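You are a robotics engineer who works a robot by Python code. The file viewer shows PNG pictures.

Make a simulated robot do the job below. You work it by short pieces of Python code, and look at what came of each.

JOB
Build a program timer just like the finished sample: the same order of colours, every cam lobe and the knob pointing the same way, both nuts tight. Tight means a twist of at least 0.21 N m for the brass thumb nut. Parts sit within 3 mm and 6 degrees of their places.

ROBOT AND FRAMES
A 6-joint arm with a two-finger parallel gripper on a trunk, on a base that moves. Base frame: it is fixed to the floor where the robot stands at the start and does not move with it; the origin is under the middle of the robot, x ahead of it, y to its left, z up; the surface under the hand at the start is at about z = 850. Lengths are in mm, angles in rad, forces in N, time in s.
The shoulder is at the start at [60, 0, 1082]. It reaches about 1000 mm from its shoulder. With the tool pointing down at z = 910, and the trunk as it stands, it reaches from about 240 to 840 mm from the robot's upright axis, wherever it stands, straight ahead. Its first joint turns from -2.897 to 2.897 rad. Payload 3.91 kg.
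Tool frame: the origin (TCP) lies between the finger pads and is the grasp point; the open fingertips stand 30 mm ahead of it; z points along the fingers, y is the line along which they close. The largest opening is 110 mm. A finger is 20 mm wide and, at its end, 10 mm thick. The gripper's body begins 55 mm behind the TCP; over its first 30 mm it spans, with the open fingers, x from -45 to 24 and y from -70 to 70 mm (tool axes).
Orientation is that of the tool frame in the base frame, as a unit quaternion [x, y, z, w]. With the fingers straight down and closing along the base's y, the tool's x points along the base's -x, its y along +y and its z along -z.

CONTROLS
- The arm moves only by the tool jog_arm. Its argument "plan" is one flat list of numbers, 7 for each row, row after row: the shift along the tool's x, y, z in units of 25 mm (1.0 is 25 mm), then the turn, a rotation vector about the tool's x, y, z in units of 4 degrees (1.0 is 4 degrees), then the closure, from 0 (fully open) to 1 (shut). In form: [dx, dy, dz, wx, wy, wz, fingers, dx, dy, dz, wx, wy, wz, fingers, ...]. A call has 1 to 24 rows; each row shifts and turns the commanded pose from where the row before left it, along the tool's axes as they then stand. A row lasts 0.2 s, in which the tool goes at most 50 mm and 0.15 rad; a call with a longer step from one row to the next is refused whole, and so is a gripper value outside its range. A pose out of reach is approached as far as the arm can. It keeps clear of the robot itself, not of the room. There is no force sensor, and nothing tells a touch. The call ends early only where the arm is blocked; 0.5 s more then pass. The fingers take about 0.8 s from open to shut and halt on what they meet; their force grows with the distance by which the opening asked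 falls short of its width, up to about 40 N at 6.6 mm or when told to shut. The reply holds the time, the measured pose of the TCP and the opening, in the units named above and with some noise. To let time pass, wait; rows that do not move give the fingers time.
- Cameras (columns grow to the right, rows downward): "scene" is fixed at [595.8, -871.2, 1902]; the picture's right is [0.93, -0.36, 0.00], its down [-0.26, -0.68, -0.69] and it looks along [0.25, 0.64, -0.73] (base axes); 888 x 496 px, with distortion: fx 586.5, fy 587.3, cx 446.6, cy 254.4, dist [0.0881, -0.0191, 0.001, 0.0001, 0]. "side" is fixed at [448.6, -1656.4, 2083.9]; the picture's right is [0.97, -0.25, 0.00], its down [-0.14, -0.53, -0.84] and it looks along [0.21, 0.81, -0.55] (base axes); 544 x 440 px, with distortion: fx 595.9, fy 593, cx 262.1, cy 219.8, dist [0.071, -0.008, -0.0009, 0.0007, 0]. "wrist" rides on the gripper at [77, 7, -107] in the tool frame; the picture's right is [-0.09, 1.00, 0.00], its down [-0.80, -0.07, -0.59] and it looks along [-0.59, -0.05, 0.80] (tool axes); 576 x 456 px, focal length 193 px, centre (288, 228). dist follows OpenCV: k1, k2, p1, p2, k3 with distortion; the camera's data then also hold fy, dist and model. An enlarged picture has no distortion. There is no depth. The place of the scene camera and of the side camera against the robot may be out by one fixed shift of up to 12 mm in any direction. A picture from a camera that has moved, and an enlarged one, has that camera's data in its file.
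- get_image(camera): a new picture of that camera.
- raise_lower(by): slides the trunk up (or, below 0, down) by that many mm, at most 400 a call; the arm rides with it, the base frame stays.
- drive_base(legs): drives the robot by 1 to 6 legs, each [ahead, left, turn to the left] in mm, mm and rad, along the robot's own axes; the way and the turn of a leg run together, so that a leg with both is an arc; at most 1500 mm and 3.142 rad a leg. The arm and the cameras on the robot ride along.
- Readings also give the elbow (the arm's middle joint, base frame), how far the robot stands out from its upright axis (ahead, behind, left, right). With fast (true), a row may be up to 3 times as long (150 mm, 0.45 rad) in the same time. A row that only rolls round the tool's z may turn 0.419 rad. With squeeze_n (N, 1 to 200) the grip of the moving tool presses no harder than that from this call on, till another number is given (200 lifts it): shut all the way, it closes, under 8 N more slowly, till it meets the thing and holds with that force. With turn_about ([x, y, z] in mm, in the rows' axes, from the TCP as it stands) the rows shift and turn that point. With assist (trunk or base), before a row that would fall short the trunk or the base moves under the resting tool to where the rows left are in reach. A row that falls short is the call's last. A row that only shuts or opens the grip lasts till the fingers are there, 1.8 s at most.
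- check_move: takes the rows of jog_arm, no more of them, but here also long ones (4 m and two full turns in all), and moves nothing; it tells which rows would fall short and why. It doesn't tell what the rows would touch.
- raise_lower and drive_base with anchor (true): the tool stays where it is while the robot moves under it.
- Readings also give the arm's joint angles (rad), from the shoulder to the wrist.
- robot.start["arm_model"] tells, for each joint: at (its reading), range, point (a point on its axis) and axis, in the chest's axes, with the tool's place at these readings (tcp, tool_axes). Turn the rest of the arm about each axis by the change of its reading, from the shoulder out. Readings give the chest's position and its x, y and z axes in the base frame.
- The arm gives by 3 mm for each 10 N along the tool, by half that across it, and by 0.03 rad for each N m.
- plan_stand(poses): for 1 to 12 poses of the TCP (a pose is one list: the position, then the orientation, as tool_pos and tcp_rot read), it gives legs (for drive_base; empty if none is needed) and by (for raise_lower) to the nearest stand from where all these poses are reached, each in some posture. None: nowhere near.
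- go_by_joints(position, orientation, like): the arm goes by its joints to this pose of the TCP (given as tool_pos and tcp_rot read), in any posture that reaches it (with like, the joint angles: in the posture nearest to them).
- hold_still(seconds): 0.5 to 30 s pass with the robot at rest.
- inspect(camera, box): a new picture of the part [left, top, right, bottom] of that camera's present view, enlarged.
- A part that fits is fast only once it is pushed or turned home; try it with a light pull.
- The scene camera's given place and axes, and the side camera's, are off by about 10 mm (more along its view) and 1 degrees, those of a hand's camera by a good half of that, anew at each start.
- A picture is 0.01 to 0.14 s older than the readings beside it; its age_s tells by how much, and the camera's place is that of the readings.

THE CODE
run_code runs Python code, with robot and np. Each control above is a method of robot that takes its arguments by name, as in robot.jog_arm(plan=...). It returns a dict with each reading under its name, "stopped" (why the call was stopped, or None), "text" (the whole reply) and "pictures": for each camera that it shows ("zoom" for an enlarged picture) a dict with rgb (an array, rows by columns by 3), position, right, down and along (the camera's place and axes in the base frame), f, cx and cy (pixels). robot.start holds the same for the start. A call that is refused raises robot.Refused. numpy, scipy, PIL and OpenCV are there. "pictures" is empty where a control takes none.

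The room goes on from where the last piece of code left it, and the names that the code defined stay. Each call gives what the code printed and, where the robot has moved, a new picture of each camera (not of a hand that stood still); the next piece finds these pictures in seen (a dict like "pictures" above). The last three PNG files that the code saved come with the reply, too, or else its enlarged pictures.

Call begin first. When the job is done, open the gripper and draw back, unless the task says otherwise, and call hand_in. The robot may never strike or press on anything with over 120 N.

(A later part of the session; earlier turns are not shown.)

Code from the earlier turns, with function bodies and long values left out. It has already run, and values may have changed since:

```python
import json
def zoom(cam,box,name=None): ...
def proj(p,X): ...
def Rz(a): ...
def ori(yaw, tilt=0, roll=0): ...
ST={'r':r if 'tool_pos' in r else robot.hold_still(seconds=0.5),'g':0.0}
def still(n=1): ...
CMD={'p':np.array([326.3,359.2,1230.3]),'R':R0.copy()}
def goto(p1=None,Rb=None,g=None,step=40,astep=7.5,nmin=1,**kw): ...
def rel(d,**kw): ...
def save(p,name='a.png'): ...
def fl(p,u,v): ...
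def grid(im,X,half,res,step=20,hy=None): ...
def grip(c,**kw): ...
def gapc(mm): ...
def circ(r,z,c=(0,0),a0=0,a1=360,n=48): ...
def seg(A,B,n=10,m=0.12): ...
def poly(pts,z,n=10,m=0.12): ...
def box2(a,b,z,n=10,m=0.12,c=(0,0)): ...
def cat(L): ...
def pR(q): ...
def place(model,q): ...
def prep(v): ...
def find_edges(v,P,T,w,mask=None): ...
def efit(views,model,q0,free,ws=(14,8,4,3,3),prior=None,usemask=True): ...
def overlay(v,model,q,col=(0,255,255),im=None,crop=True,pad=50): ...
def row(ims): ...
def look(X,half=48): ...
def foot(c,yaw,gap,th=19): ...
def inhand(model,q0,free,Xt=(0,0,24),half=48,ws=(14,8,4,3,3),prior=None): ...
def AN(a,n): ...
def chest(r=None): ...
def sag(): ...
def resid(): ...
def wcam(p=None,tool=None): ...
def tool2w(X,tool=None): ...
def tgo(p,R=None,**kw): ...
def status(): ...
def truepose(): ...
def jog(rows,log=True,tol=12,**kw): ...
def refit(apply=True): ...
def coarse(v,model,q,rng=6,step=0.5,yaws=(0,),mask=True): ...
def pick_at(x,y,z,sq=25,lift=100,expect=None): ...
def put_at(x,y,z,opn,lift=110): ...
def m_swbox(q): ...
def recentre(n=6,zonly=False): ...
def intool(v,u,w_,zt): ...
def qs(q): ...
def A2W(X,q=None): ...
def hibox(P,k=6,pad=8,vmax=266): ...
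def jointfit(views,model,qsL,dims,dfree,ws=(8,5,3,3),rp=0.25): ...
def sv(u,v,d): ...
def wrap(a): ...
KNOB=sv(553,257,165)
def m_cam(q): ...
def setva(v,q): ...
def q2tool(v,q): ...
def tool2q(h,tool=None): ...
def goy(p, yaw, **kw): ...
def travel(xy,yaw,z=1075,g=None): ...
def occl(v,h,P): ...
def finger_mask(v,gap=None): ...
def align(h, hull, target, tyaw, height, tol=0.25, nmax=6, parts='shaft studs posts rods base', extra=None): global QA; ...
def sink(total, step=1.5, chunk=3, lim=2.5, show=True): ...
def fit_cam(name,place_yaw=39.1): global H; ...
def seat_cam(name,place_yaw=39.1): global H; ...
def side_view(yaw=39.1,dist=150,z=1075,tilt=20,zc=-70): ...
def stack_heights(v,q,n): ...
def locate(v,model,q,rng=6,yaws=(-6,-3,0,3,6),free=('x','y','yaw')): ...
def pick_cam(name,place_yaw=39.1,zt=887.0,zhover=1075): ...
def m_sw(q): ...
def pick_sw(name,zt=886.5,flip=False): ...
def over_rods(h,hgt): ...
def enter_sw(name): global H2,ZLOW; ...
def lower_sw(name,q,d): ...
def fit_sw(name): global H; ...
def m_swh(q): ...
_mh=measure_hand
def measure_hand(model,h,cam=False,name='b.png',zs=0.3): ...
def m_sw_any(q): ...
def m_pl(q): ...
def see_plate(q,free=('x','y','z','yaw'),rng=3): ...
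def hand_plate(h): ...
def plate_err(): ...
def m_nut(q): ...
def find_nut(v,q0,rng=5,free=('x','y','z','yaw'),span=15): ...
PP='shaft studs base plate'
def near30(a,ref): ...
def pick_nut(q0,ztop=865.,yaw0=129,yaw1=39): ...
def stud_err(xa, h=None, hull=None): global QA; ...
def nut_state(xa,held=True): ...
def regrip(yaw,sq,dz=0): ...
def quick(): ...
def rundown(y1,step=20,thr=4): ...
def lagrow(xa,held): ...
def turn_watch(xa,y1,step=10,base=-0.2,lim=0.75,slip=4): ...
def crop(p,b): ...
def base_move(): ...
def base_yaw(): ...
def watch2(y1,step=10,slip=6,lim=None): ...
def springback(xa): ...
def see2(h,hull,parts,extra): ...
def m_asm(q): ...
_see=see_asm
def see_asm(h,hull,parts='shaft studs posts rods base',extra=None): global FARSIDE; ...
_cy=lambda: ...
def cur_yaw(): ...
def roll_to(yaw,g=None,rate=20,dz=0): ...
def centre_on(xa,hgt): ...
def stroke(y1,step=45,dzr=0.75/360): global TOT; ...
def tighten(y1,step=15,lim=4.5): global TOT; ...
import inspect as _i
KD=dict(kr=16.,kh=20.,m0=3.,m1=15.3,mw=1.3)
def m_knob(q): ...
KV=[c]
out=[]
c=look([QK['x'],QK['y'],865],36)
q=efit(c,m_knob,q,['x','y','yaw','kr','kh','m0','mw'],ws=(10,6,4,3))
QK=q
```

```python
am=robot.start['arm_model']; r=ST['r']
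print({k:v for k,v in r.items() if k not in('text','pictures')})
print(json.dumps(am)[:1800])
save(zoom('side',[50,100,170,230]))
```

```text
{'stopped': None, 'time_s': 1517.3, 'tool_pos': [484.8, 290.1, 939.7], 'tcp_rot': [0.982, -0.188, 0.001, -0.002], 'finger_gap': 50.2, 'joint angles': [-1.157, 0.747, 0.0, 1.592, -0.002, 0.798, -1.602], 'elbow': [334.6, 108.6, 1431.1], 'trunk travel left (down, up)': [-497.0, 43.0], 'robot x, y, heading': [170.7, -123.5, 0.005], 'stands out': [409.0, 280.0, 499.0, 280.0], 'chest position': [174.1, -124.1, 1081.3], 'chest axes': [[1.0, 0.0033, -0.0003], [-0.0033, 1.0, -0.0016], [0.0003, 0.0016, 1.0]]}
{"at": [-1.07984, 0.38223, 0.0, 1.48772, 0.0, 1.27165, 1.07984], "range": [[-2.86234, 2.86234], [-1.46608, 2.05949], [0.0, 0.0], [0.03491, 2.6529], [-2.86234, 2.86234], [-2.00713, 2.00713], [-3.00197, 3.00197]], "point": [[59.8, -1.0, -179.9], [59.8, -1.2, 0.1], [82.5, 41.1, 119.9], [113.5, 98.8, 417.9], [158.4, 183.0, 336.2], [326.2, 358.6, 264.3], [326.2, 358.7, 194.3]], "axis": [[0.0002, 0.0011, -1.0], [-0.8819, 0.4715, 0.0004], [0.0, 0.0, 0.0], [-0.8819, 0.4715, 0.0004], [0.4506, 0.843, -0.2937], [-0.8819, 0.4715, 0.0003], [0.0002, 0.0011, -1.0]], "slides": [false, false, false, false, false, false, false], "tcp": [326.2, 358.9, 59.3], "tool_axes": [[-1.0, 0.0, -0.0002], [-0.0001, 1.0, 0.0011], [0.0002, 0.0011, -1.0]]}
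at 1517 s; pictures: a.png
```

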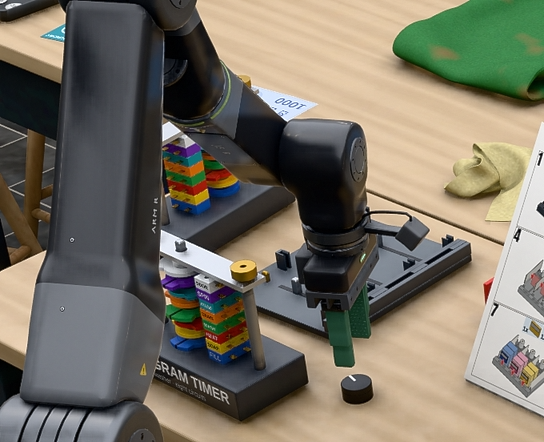

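```python
goto([QK['x'],QK['y'],910],step=10); still()
c=look([QK['x'],QK['y'],865],40); q=efit(c,m_knob,coarse(c,m_knob,setva(c,QK),3,.25),['x','y','yaw'],ws=(6,4,3)); print(qs(q),q2tool(c,q)['p'])
goto([q['x'],q['y'],887],step=6); still(); status()
c=look([q['x'],q['y'],865],48); q=efit(c,m_knob,coarse(c,m_knob,setva(c,q),3,.25),['x','y','z','yaw'],ws=(6,4,3)); hk=q2tool(c,q); print(qs(q),hk['p']); QK=q
if np.abs(hk['p'][:2]).max()<1.5:
    print(grip(1,squeeze_n=25)); still()
c2=look([q['x'],q['y'],865],48)
save(row([overlay(c,m_knob,q,crop=False),c2['rgb'],zoom('scene',[150,170,250,260])['rgb']]))
```

```text
x=482.19 y=291.47 z=870.00 yaw=113.26 kr=16.58 kh=19.41 m0=2.67 m1=15.80 mw=1.28 va=-138.92 med=0.50 inl=73.00 n=95.00 [ 0.06 -1.1  40.  ]
t 1520.7 true [482.19 291.47 887.  ] [158.3  -0.    0. ] sag [0. 0. 0.] res [0.21 0.33 0.3 ] gap 50.2 q7 -1.597
x=482.72 y=290.93 z=868.49 yaw=113.98 kr=16.58 kh=19.41 m0=2.67 m1=15.80 mw=1.28 va=-138.81 med=0.39 inl=84.00 n=95.00 [ 0.68  0.3  18.51]
33.0
at 1522 s; pictures: scene, wrist, side
```

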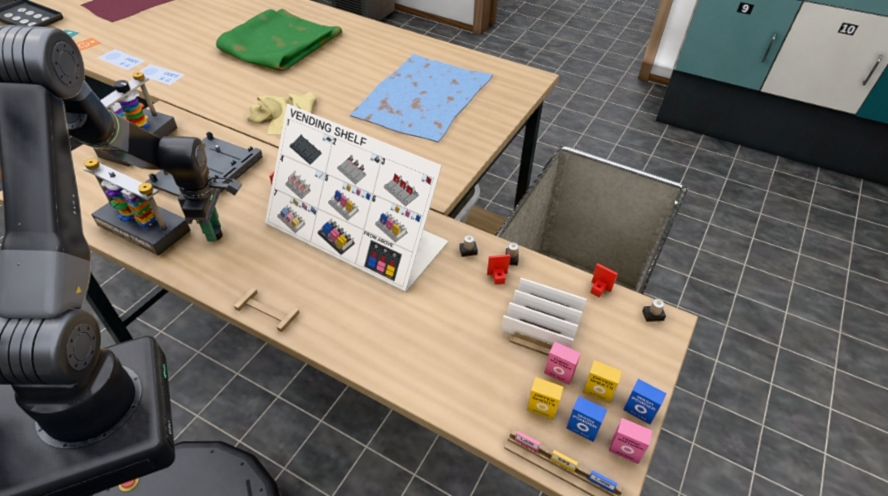

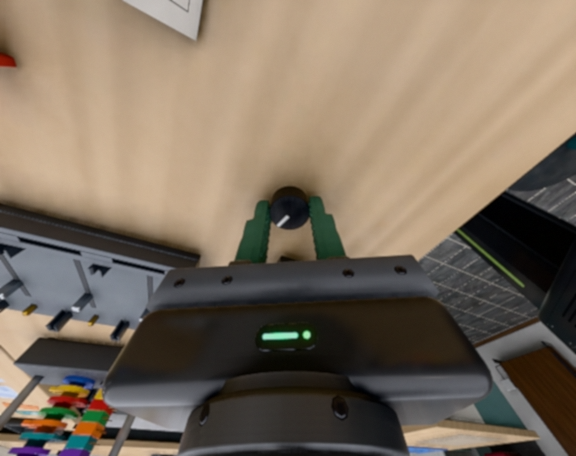

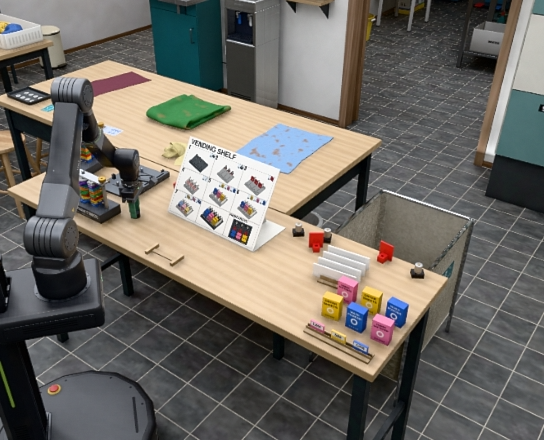

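```python
ca=c2
rel([0,0,12],step=6); rel([0,0,50],step=20); still()
KD.update(kr=16.58,kh=19.6,m0=2.6,mw=1.27)
HK=dict(p=np.array([0.5,0,17.8]),R=CMD['R'].T@Rz(114))
HK=measure_hand(m_knob,HK,cam=True); print(tool2q(HK),cur_yaw())
save(row([ca['rgb'],HK['im']]),'k1.png')
```

```text
hand [ 0.2   0.15 19.2 ] free [ 0.22  0.15 19.17] -0.7 yaw=114.12 ry=-0.43 rx=0.59 med=0.45 inl=69.00 n=95.00 gap 33.0
{'x': np.float64(482.3263516669554), 'y': np.float64(291.25480824189253), 'z': np.float64(929.7984977710811), 'yaw': np.float64(114.11622543798725), 'ry': np.float64(-0.4295071955667945), 'rx': np.float64(0.5866160568273507)} 158.29999999999987
at 1525 s; pictures: scene, wrist, side, k1.png
```

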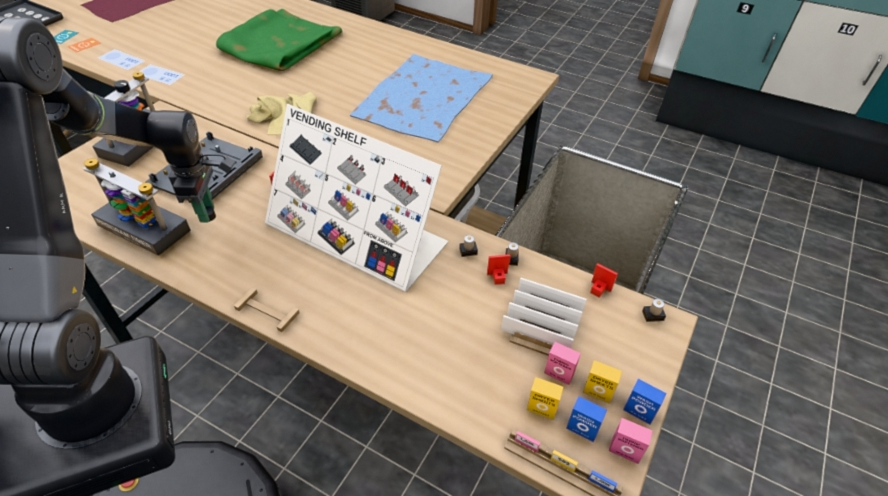

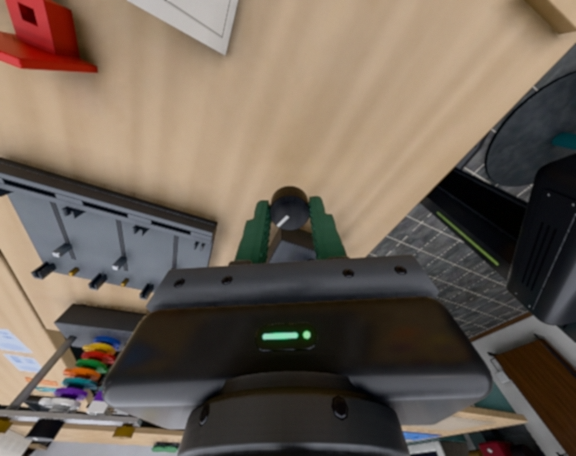

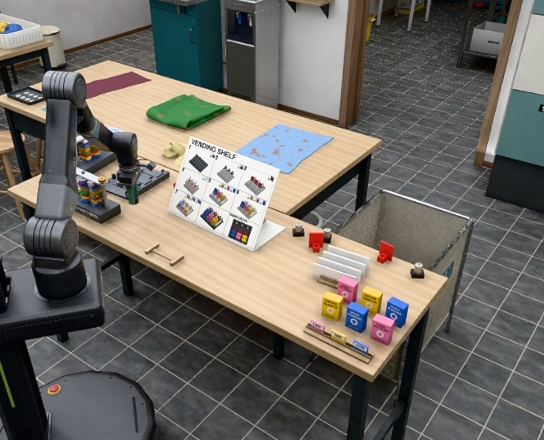

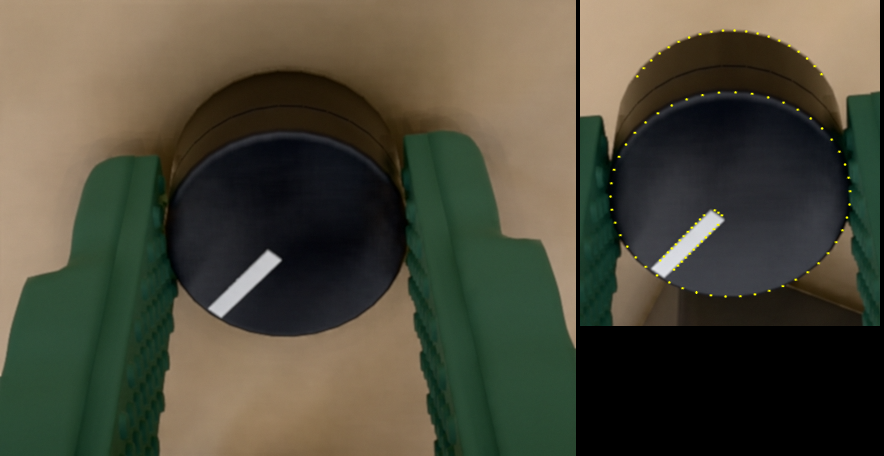

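```python
goto([*CMD['p'][:2],1085]); still()
HK=measure_hand(m_knob,HK,cam=True)
S=seen['scene']; RK=[]
def kshot():
    still(); P=tool2w([0,0,28])[0]; u=proj(S,P); bx=[int(u[0])-22,int(u[1])-12,int(u[0])+22,int(u[1])+13]
    return bx
roll_to(185,rate=15); bx=kshot()
for y in (185,5):
    roll_to(y,rate=15); still(2); z=zoom('scene',bx); z['tool']=truepose(); z['q']=ST['r']['joint angles']; RK.append(z); print(ST['r']['joint angles'],ST['r']['tool_pos'])
save(np.vstack([z['rgb'] for z in RK]),'k2.png')
```

```text
hand [ 0.2   0.13 19.15] free [ 0.37  0.13 18.8 ] -1.11 yaw=113.78 ry=-0.97 rx=0.80 med=0.40 inl=66.00 n=95.00 gap 33.0
[-1.162, 0.518, 0.0, 1.461, -0.003, 1.164, -2.058] [482.3, 291.3, 1085.3]
[-1.162, 0.517, 0.0, 1.461, 0.0, 1.164, 1.079] [481.9, 291.3, 1085.6]
at 1534 s; pictures: scene, wrist, side, k2.png
```

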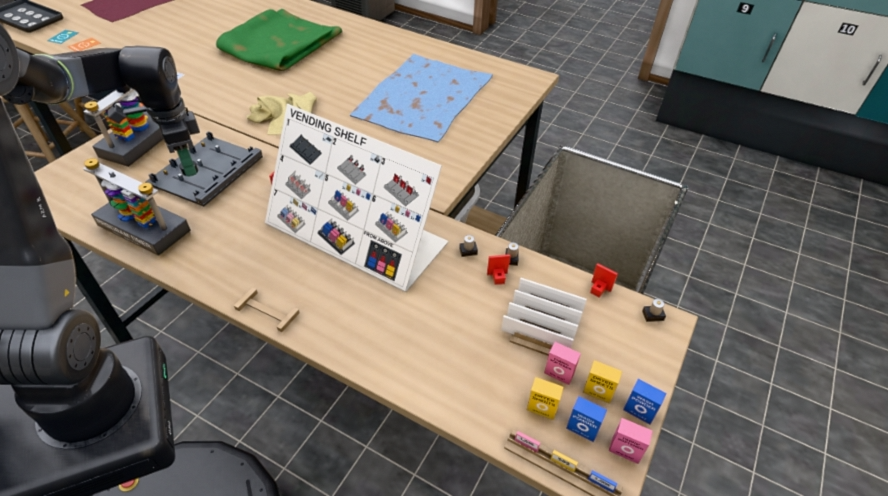

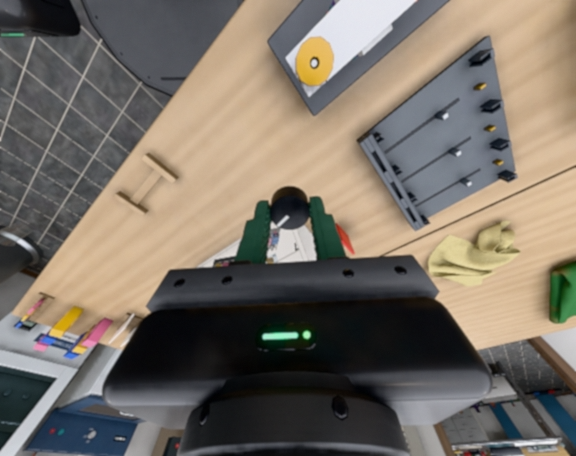

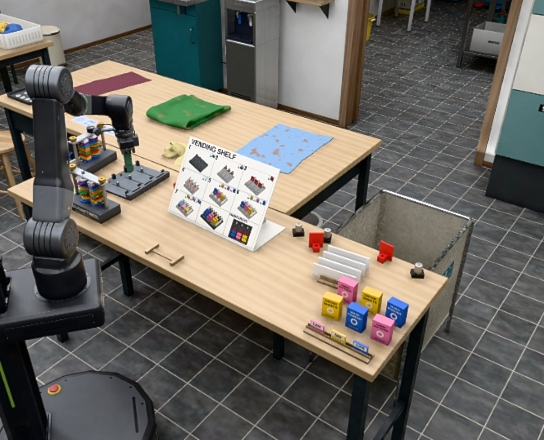

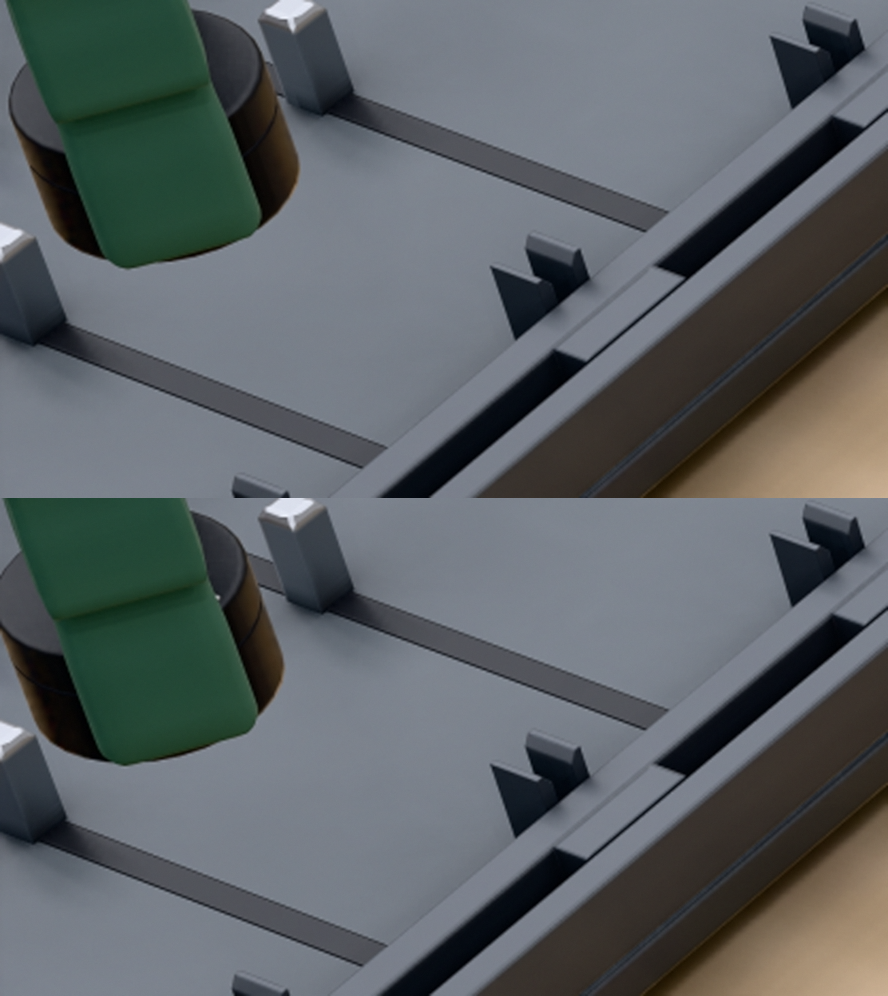

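```python
roll_to(83.6,rate=15)
HK=dict(p=np.array([0.75,0.13,18.15]),R=CMD['R'].T@Rz(83.6-44.6))
KHULL=np.vstack([circ(17.5,0.5,n=16)[0],circ(17.5,-20.5,n=16)[0]])
P=A2W([0,0,0]); travel(P[:2],83.6,1085); still(); recentre(3)
v,q,e=align(HK,KHULL,(0,0,0),90,40,tol=0.5,nmax=3,parts=PP)
im1=overlay(v,m_asm,q,(255,0,0),pad=15)
save(im1,'k3.png'); print(tool2q(HK),im1.shape)
```

```text
recentre [ 0.71 -0.37  1.5 ]
align 0 err [  1.1    0.68 -11.13] yaw 0.2 | asm [ 317.91  388.71 1017.22  -50.8     0.09    0.2 ] 120 0.11
align 1 err [-0.26  1.14  0.27] yaw 0.2 | asm [ 317.64  389.85 1017.49  -50.8     0.07    0.2 ] 118 0.13
align 2 err [ 0.13  0.07 -0.12] yaw 0.2 | asm [ 317.82  389.69 1017.1   -50.8     0.08    0.2 ] 121 0.12
{'x': np.float64(317.7450817468032), 'y': np.float64(389.4761394264181), 'z': np.float64(1057.2199845173052), 'yaw': np.float64(39.00000000000054), 'ry': np.float64(0.0), 'rx': np.float64(0.0)} (1085, 1073, 3)
at 1540 s; pictures: scene, wrist, side, k3.png
```

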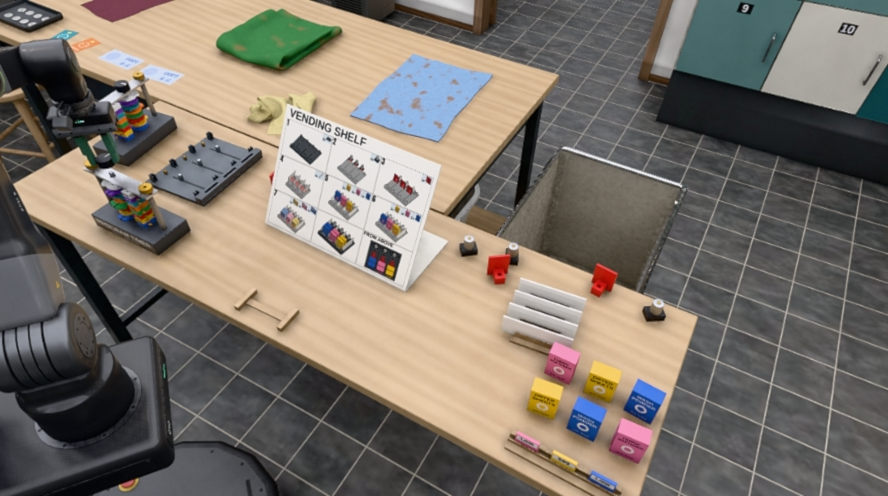

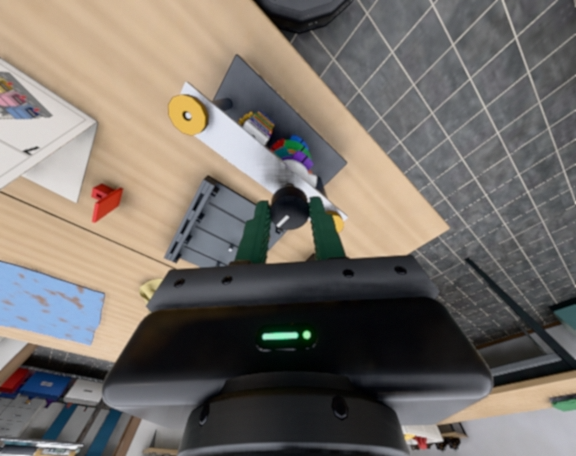

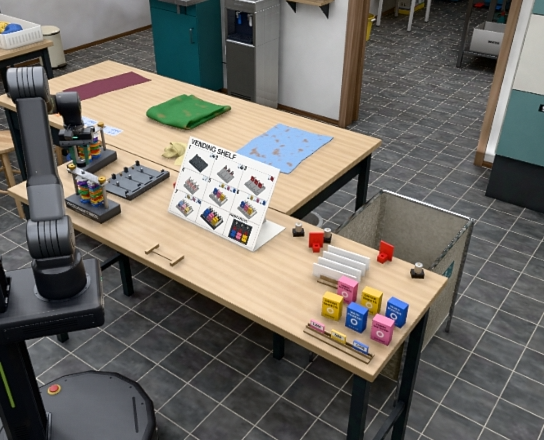

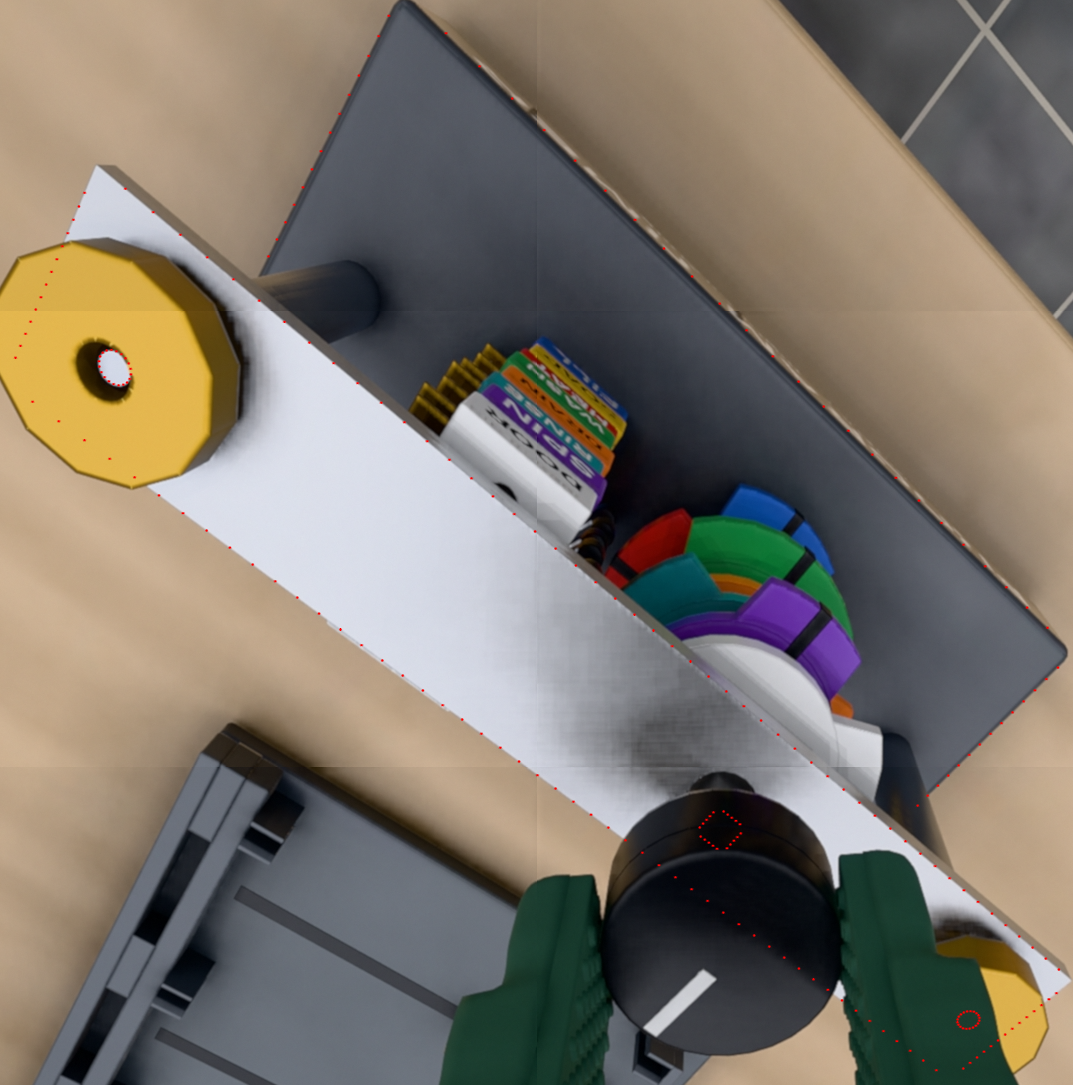

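```python
rel([0,0,-16],step=5)
v,q,e=align(HK,KHULL,(0,0,0),90,23,tol=0.25,nmax=6,parts=PP)
z=zoom('scene',[85,150,135,190]); save(z,'k4.png'); status()
```

```text
align 0 err [ 0.14  0.84 -1.03] yaw 0.2 | asm [ 317.85  390.4  1017.19  -50.8     0.08    0.21] 109 0.13
align 1 err [ 0.29 -0.   -0.7 ] yaw 0.21 | asm [ 318.15  390.4  1016.49  -50.79    0.09    0.2 ] 113 0.12
align 2 err [-0.49 -0.44 -0.31] yaw 0.2 | asm [ 317.6   389.96 1016.87  -50.8     0.09    0.21] 114 0.13
align 3 err [-0.46 -0.48 -0.32] yaw 0.2 | asm [ 317.23  389.57 1016.87  -50.8     0.09    0.2 ] 115 0.12
align 4 err [ 0.75 -0.1  -0.18] yaw 0.2 | asm [ 318.07  389.56 1017.01  -50.8     0.09    0.21] 106 0.12
align 5 err [0.34 0.36 0.08] yaw 0.2 | asm [ 318.26  389.94 1017.27  -50.8     0.09    0.21] 106 0.12
t 1548.6 true [ 318.43  390.52 1058.34] [83.6 -0.   0. ] sag [0. 0. 0.] res [-1.13  1.18 -0.04] gap 33.0 q7 0.079
at 1549 s; pictures: scene, wrist, side, k4.png
```

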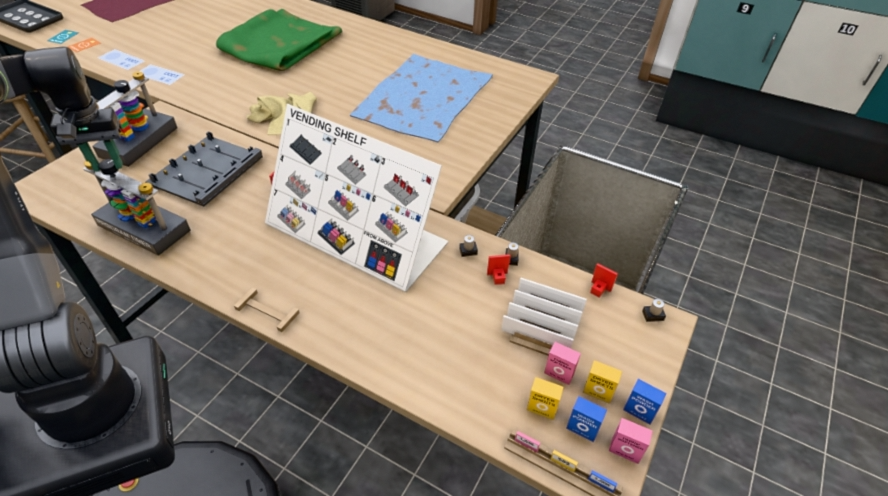

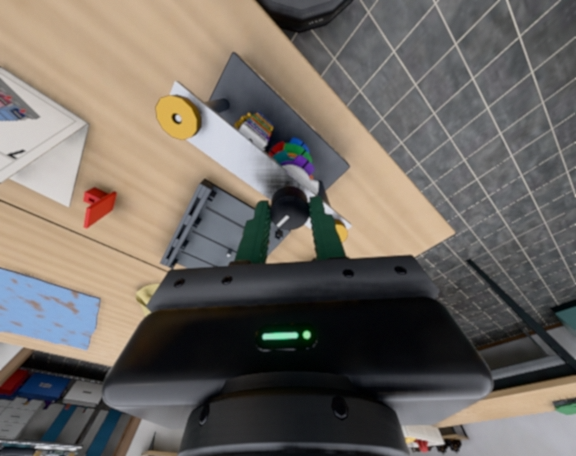

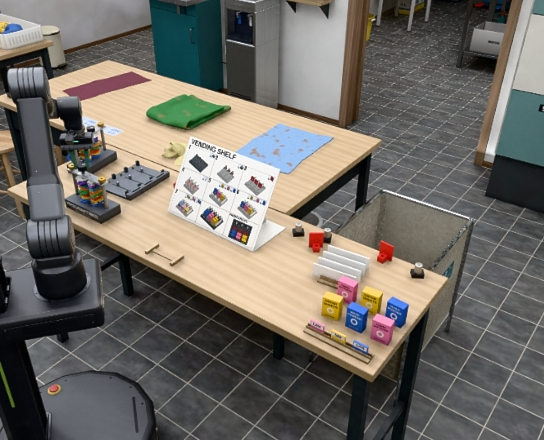

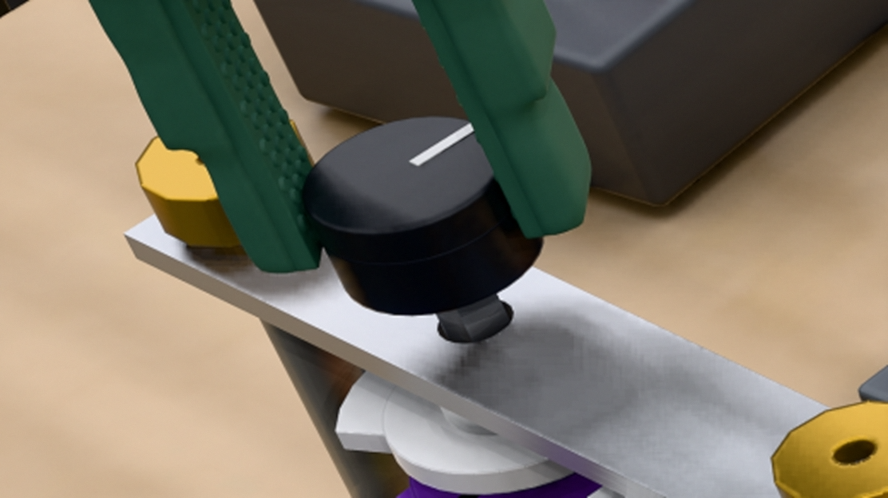

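```python
def kstate():
    still(); v,q=see_asm(HK,KHULL,PP); hq=tool2q(HK); e=np.array([hq['x'],hq['y'],hq['z']])-A2W([0,0,0],q); return v,q,e
v,q,e=kstate(); print('start',e,resid()[0]); b=e[2]; d=0
for i in range(6):
    rel([0,0,-2],step=1,log=False); d+=2; v,q,e=kstate(); lag=e[2]-(b-d); print(d,e,'lag',round(lag,2),resid()[0])
    if lag>2.2: break
hk=measure_hand(m_knob,HK,cam=True,zs=3)
z=zoom('scene',[85,150,135,190]); save(row([z['rgb'],hk['im']]),'k5.png')
```

```text
start [ 0.25  0.22 23.25] [-1.03  1.18 -0.14]
2 [-0.05 -0.04 21.34] lag 0.09 [-0.63  1.48  0.96]
4 [ 0.23 -0.33 19.45] lag 0.2 [-0.23  0.48  0.66]
6 [ 0.02  0.35 16.77] lag -0.48 [-1.33  0.88 -0.64]
8 [ 0.24  0.07 14.86] lag -0.38 [ 1.47  1.48 -0.94]
10 [ 0.42 -0.18 13.02] lag -0.23 [-0.03  0.48  0.36]
12 [ 0.4  -0.22 10.99] lag -0.26 [-0.13  0.38  0.76]
hand [ 0.03  0.15 19.49] free [-0.16  0.31 19.69] -0.84 yaw=39.45 ry=-0.55 rx=1.04 med=0.43 inl=65.00 n=95.00 gap 33.0
at 1556 s; pictures: scene, wrist, side, k5.png
```

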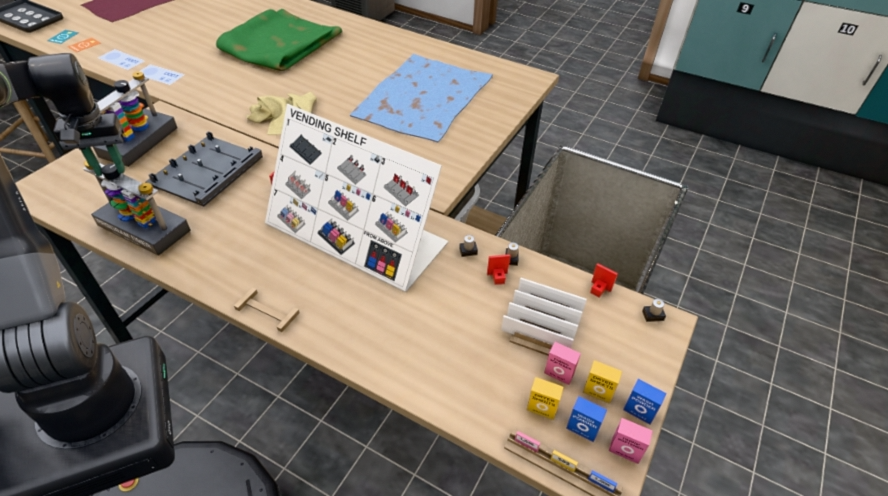

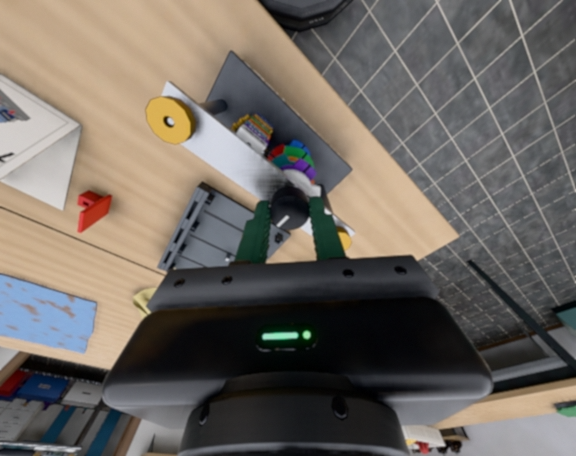

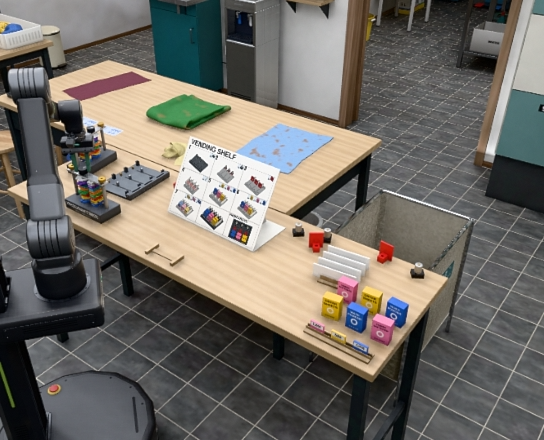

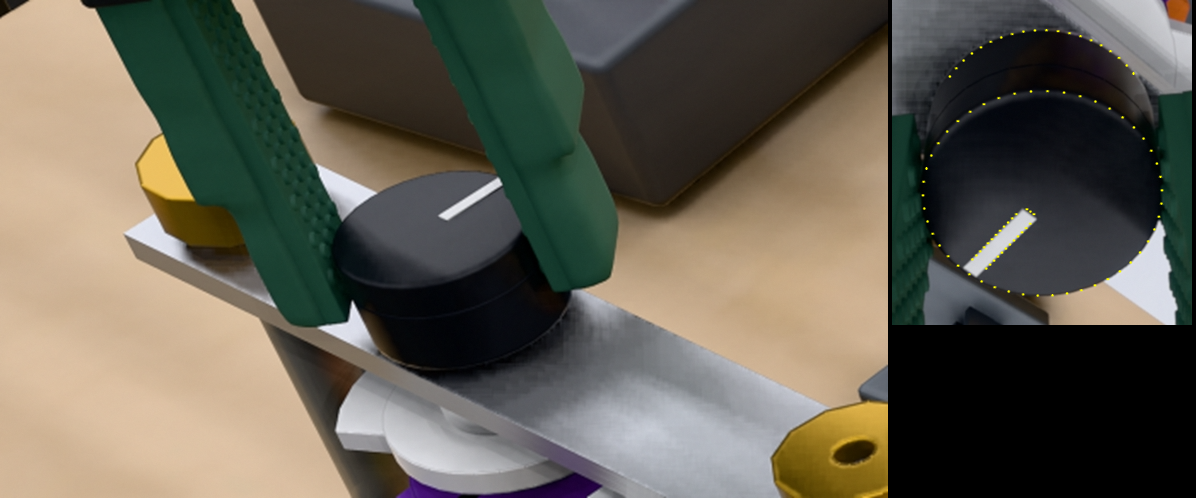

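```python
for i in range(9):
    rel([0,0,-1],step=1,log=False); d+=1; v,q,e=kstate(); lag=e[2]-(b-d); hk=measure_hand(m_knob,HK,cam=True,zs=3); print(d,e,'lag',round(lag,2),resid()[0])
    if lag>3 or hk['p'][2]<17.3: break
z=zoom('scene',[85,150,135,190]); save(row([z['rgb'],hk['im']]),'k6.png')
```

```text
hand [ 0.07  0.15 19.44] free [ 0.03  0.27 19.36] -0.92 yaw=39.47 ry=-0.53 rx=1.01 med=0.40 inl=66.00 n=95.00 gap 33.0
13 [ 0.39 -0.24 10.45] lag 0.2 [ 0.07  0.18 -0.74]
hand [ 0.14  0.14 19.31] free [ 0.08  0.26 19.29] -0.96 yaw=39.54 ry=-0.55 rx=0.93 med=0.40 inl=67.00 n=95.00 gap 33.0
14 [ 0.37 -0.25  9.93] lag 0.68 [ 0.77  0.98 -0.24]
hand [ 0.47  0.11 18.71] free [ 0.49  0.12 18.66] -0.98 yaw=39.37 ry=-0.81 rx=0.29 med=0.35 inl=63.00 n=95.00 gap 33.0
15 [ 0.35 -0.28  8.29] lag 0.04 [-0.13 -0.22 -0.14]
hand [ 0.48  0.11 18.69] free [ 0.49  0.12 18.66] -0.99 yaw=39.38 ry=-0.82 rx=0.25 med=0.35 inl=64.00 n=95.00 gap 33.0
16 [ 0.33 -0.27  7.92] lag 0.67 [-0.13 -0.22  0.46]
hand [ 0.49  0.11 18.68] free [ 0.48  0.12 18.66] -0.98 yaw=39.37 ry=-0.77 rx=0.30 med=0.34 inl=62.00 n=95.00 gap 33.0
17 [ 0.27 -0.25  8.07] lag 1.83 [-0.23 -0.22  1.56]
hand [ 0.5   0.1  18.64] free [ 0.51  0.11 18.61] -0.95 yaw=39.38 ry=-0.76 rx=0.26 med=0.37 inl=62.00 n=95.00 gap 33.0
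18 [ 0.27 -0.25  8.06] lag 2.81 [-0.23 -0.22  2.56]
hand [ 0.47  0.1  18.7 ] free [ 0.48  0.11 18.66] -0.95 yaw=39.42 ry=-0.76 rx=0.29 med=0.36 inl=62.00 n=95.00 gap 33.0
19 [ 0.27 -0.28  8.05] lag 3.8 [-0.23 -0.22  3.56]
at 1562 s; pictures: scene, wrist, side, k6.png
```

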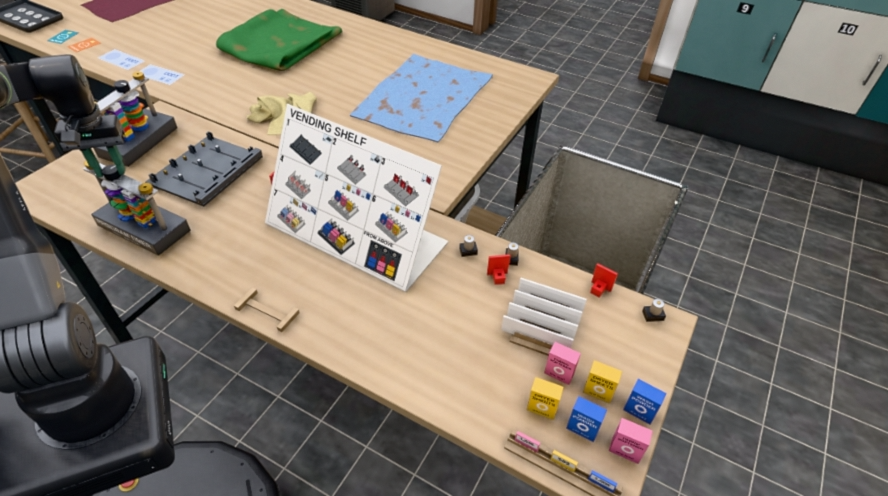

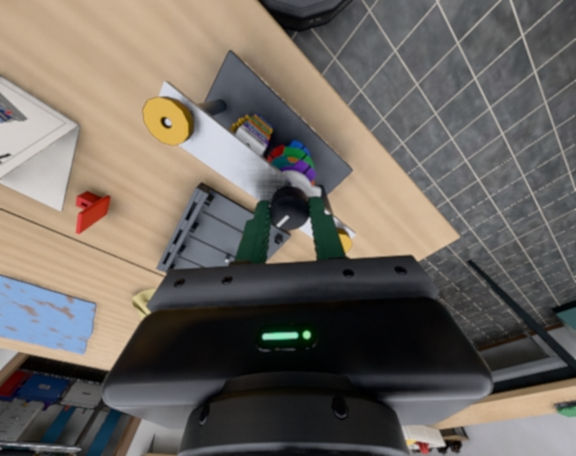

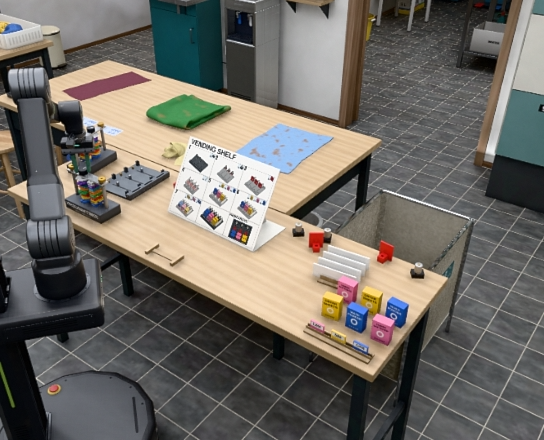

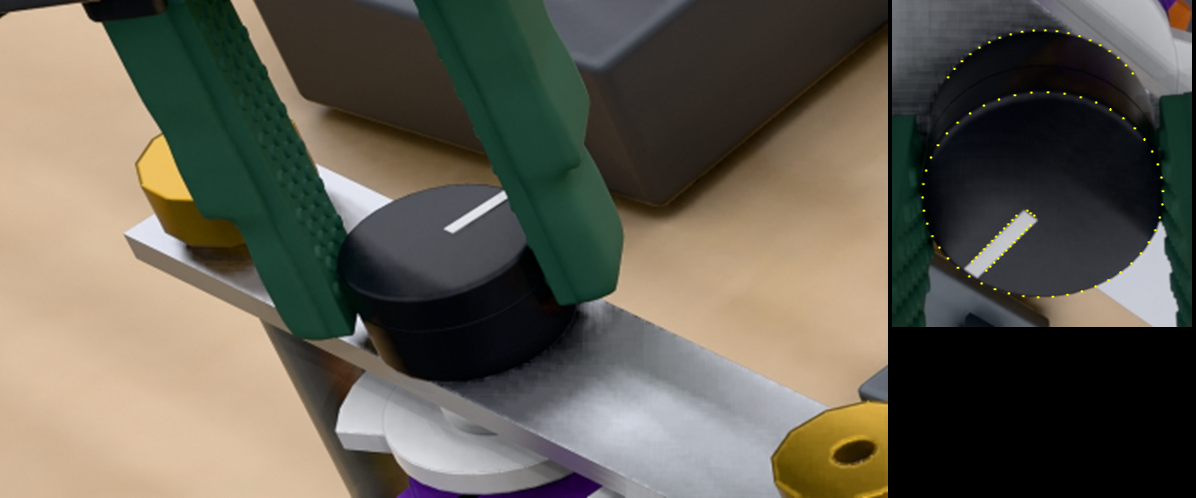

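```python
for i in range(3):
    rel([0,0,2],step=1,log=False); d-=2; v,q,e=kstate(); lag=e[2]-(b-d); hk=measure_hand(m_knob,HK,cam=True,zs=3); print(d,e,'lag',round(lag,2),resid()[0])
z=zoom('scene',[85,150,135,190]); save(row([z['rgb'],hk['im']]),'k7.png')
```

```text
hand [ 0.49  0.08 18.68] free [ 0.47  0.1  18.68] -1.05 yaw=39.46 ry=-0.86 rx=0.27 med=0.39 inl=61.00 n=95.00 gap 33.0
17 [ 0.25 -0.24  8.06] lag 1.81 [-0.23 -0.22  1.56]
hand [ 0.44  0.1  18.79] free [ 0.44  0.14 18.75] -1.03 yaw=39.48 ry=-0.80 rx=0.44 med=0.34 inl=66.00 n=95.00 gap 33.0
15 [-0.01 -0.07  8.75] lag 0.5 [-0.53 -0.02  0.26]
hand [ 0.45  0.1  18.77] free [ 0.43  0.16 18.75] -1.01 yaw=39.47 ry=-0.82 rx=0.42 med=0.33 inl=64.00 n=95.00 gap 33.0
13 [-0.01 -0.07  8.76] lag -1.49 [-0.53 -0.02 -1.74]
at 1566 s; pictures: scene, wrist, side, k7.png
```

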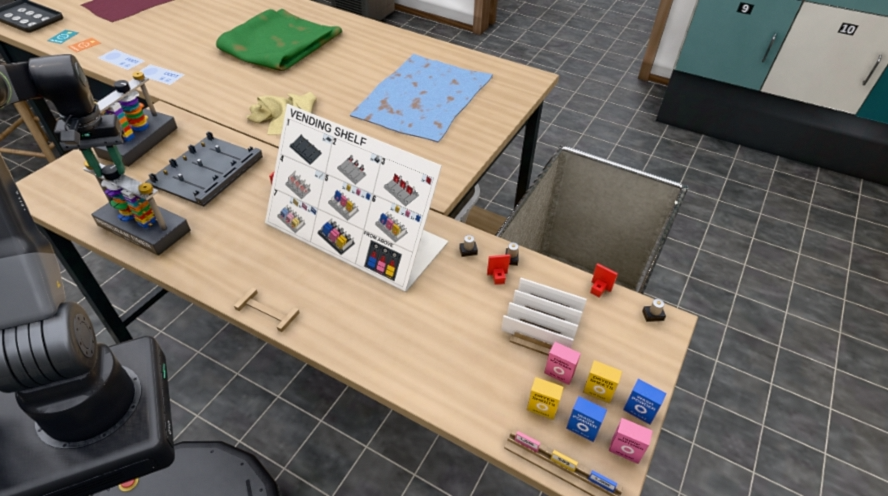

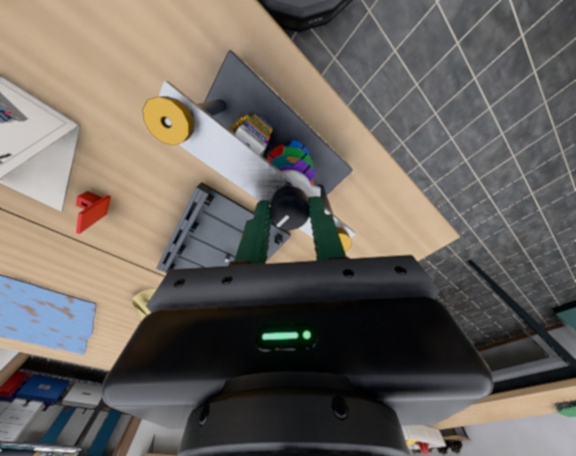

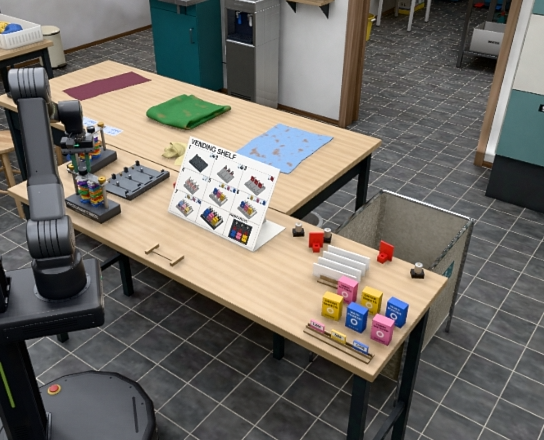

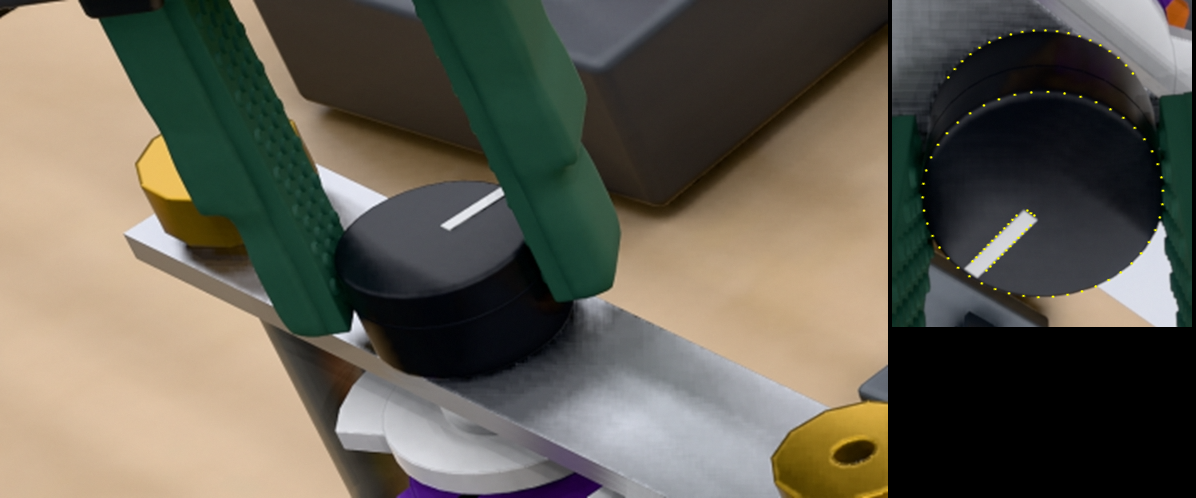

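```python
for dz in (1,-2.5,-2.5,2.5):
    rel([0,0,dz],step=1,log=False); d-=dz; v,q,e=kstate(); lag=e[2]-(b-d); print(d,e,'lag',round(lag,2),resid()[0])
print(grip(gapc(48))); still(); rel([0,0,15],step=6); goto([*CMD['p'][:2],1095]); still(); status()
z=zoom('scene',[70,60,200,260]); save(z,'k8.png')
```

```text
12 [ 1.13 -2.15 10.  ] lag -1.25 [-0.53 -0.02 -2.74]
14.5 [-0.03 -0.06  8.76] lag 0.01 [-0.53 -0.12 -0.24]
17.0 [-0.02 -0.16  8.73] lag 2.48 [-0.53 -0.02  2.26]
14.5 [-0.01 -0.06  8.75] lag 0.01 [-0.53 -0.02 -0.24]
48.2
t 1574.0 true [ 318.43  390.52 1095.  ] [83.6 -0.   0. ] sag [0. 0. 0.] res [-0.93  1.58 -0.5 ] gap 48.2 q7 0.068
at 1574 s; pictures: scene, wrist, side, k8.png
```

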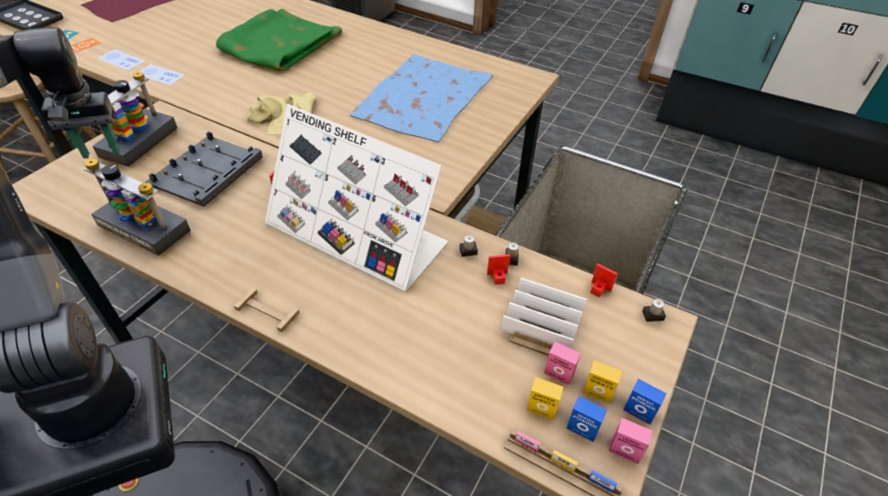

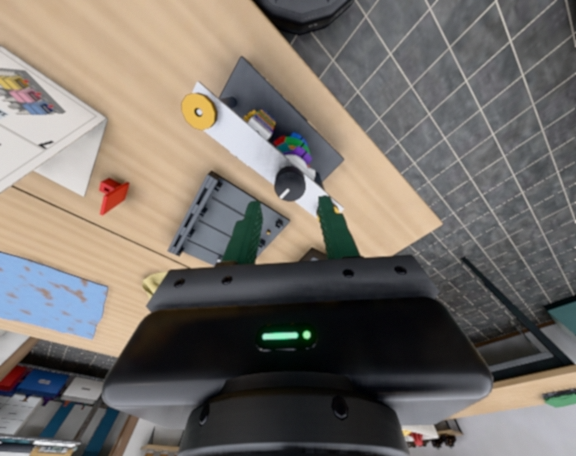

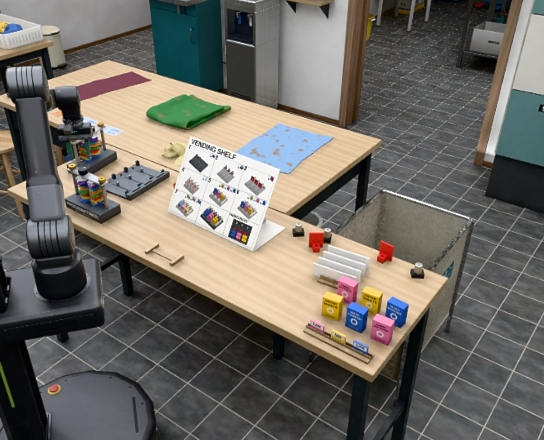

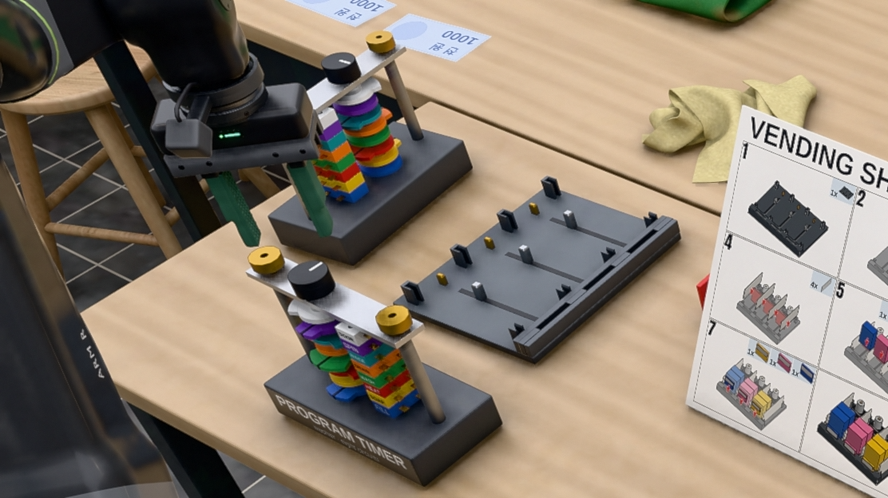

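```python
for n in ['SU','SS','A0','TGT','ORDER','SV']:
    s=repr(globals()[n]); print(n,type(globals()[n]),s[:500] if len(s)<3000 else len(s))
a=zoom('scene',[75,145,200,260]); b_=zoom('scene',[80,65,190,170])
save(np.vstack([a['rgb'],b_['rgb']]),'k9.png')
```

```text
SU <class 'list'> 7088
SS <class 'list'> []
A0 <class 'numpy.float64'> np.float64(-51.03935831688386)
TGT <class 'dict'> {'blue': 270, 'yellow': 180, 'red': 0, 'green': 270, 'orange': 180, 'teal': 0, 'purple': 270, 'white': 180}
ORDER <class 'list'> ['blue', 'yellow', 'red', 'green', 'orange', 'teal', 'purple', 'white']
SV <class 'list'> 5322
at 1574 s; pictures: k9.png
```

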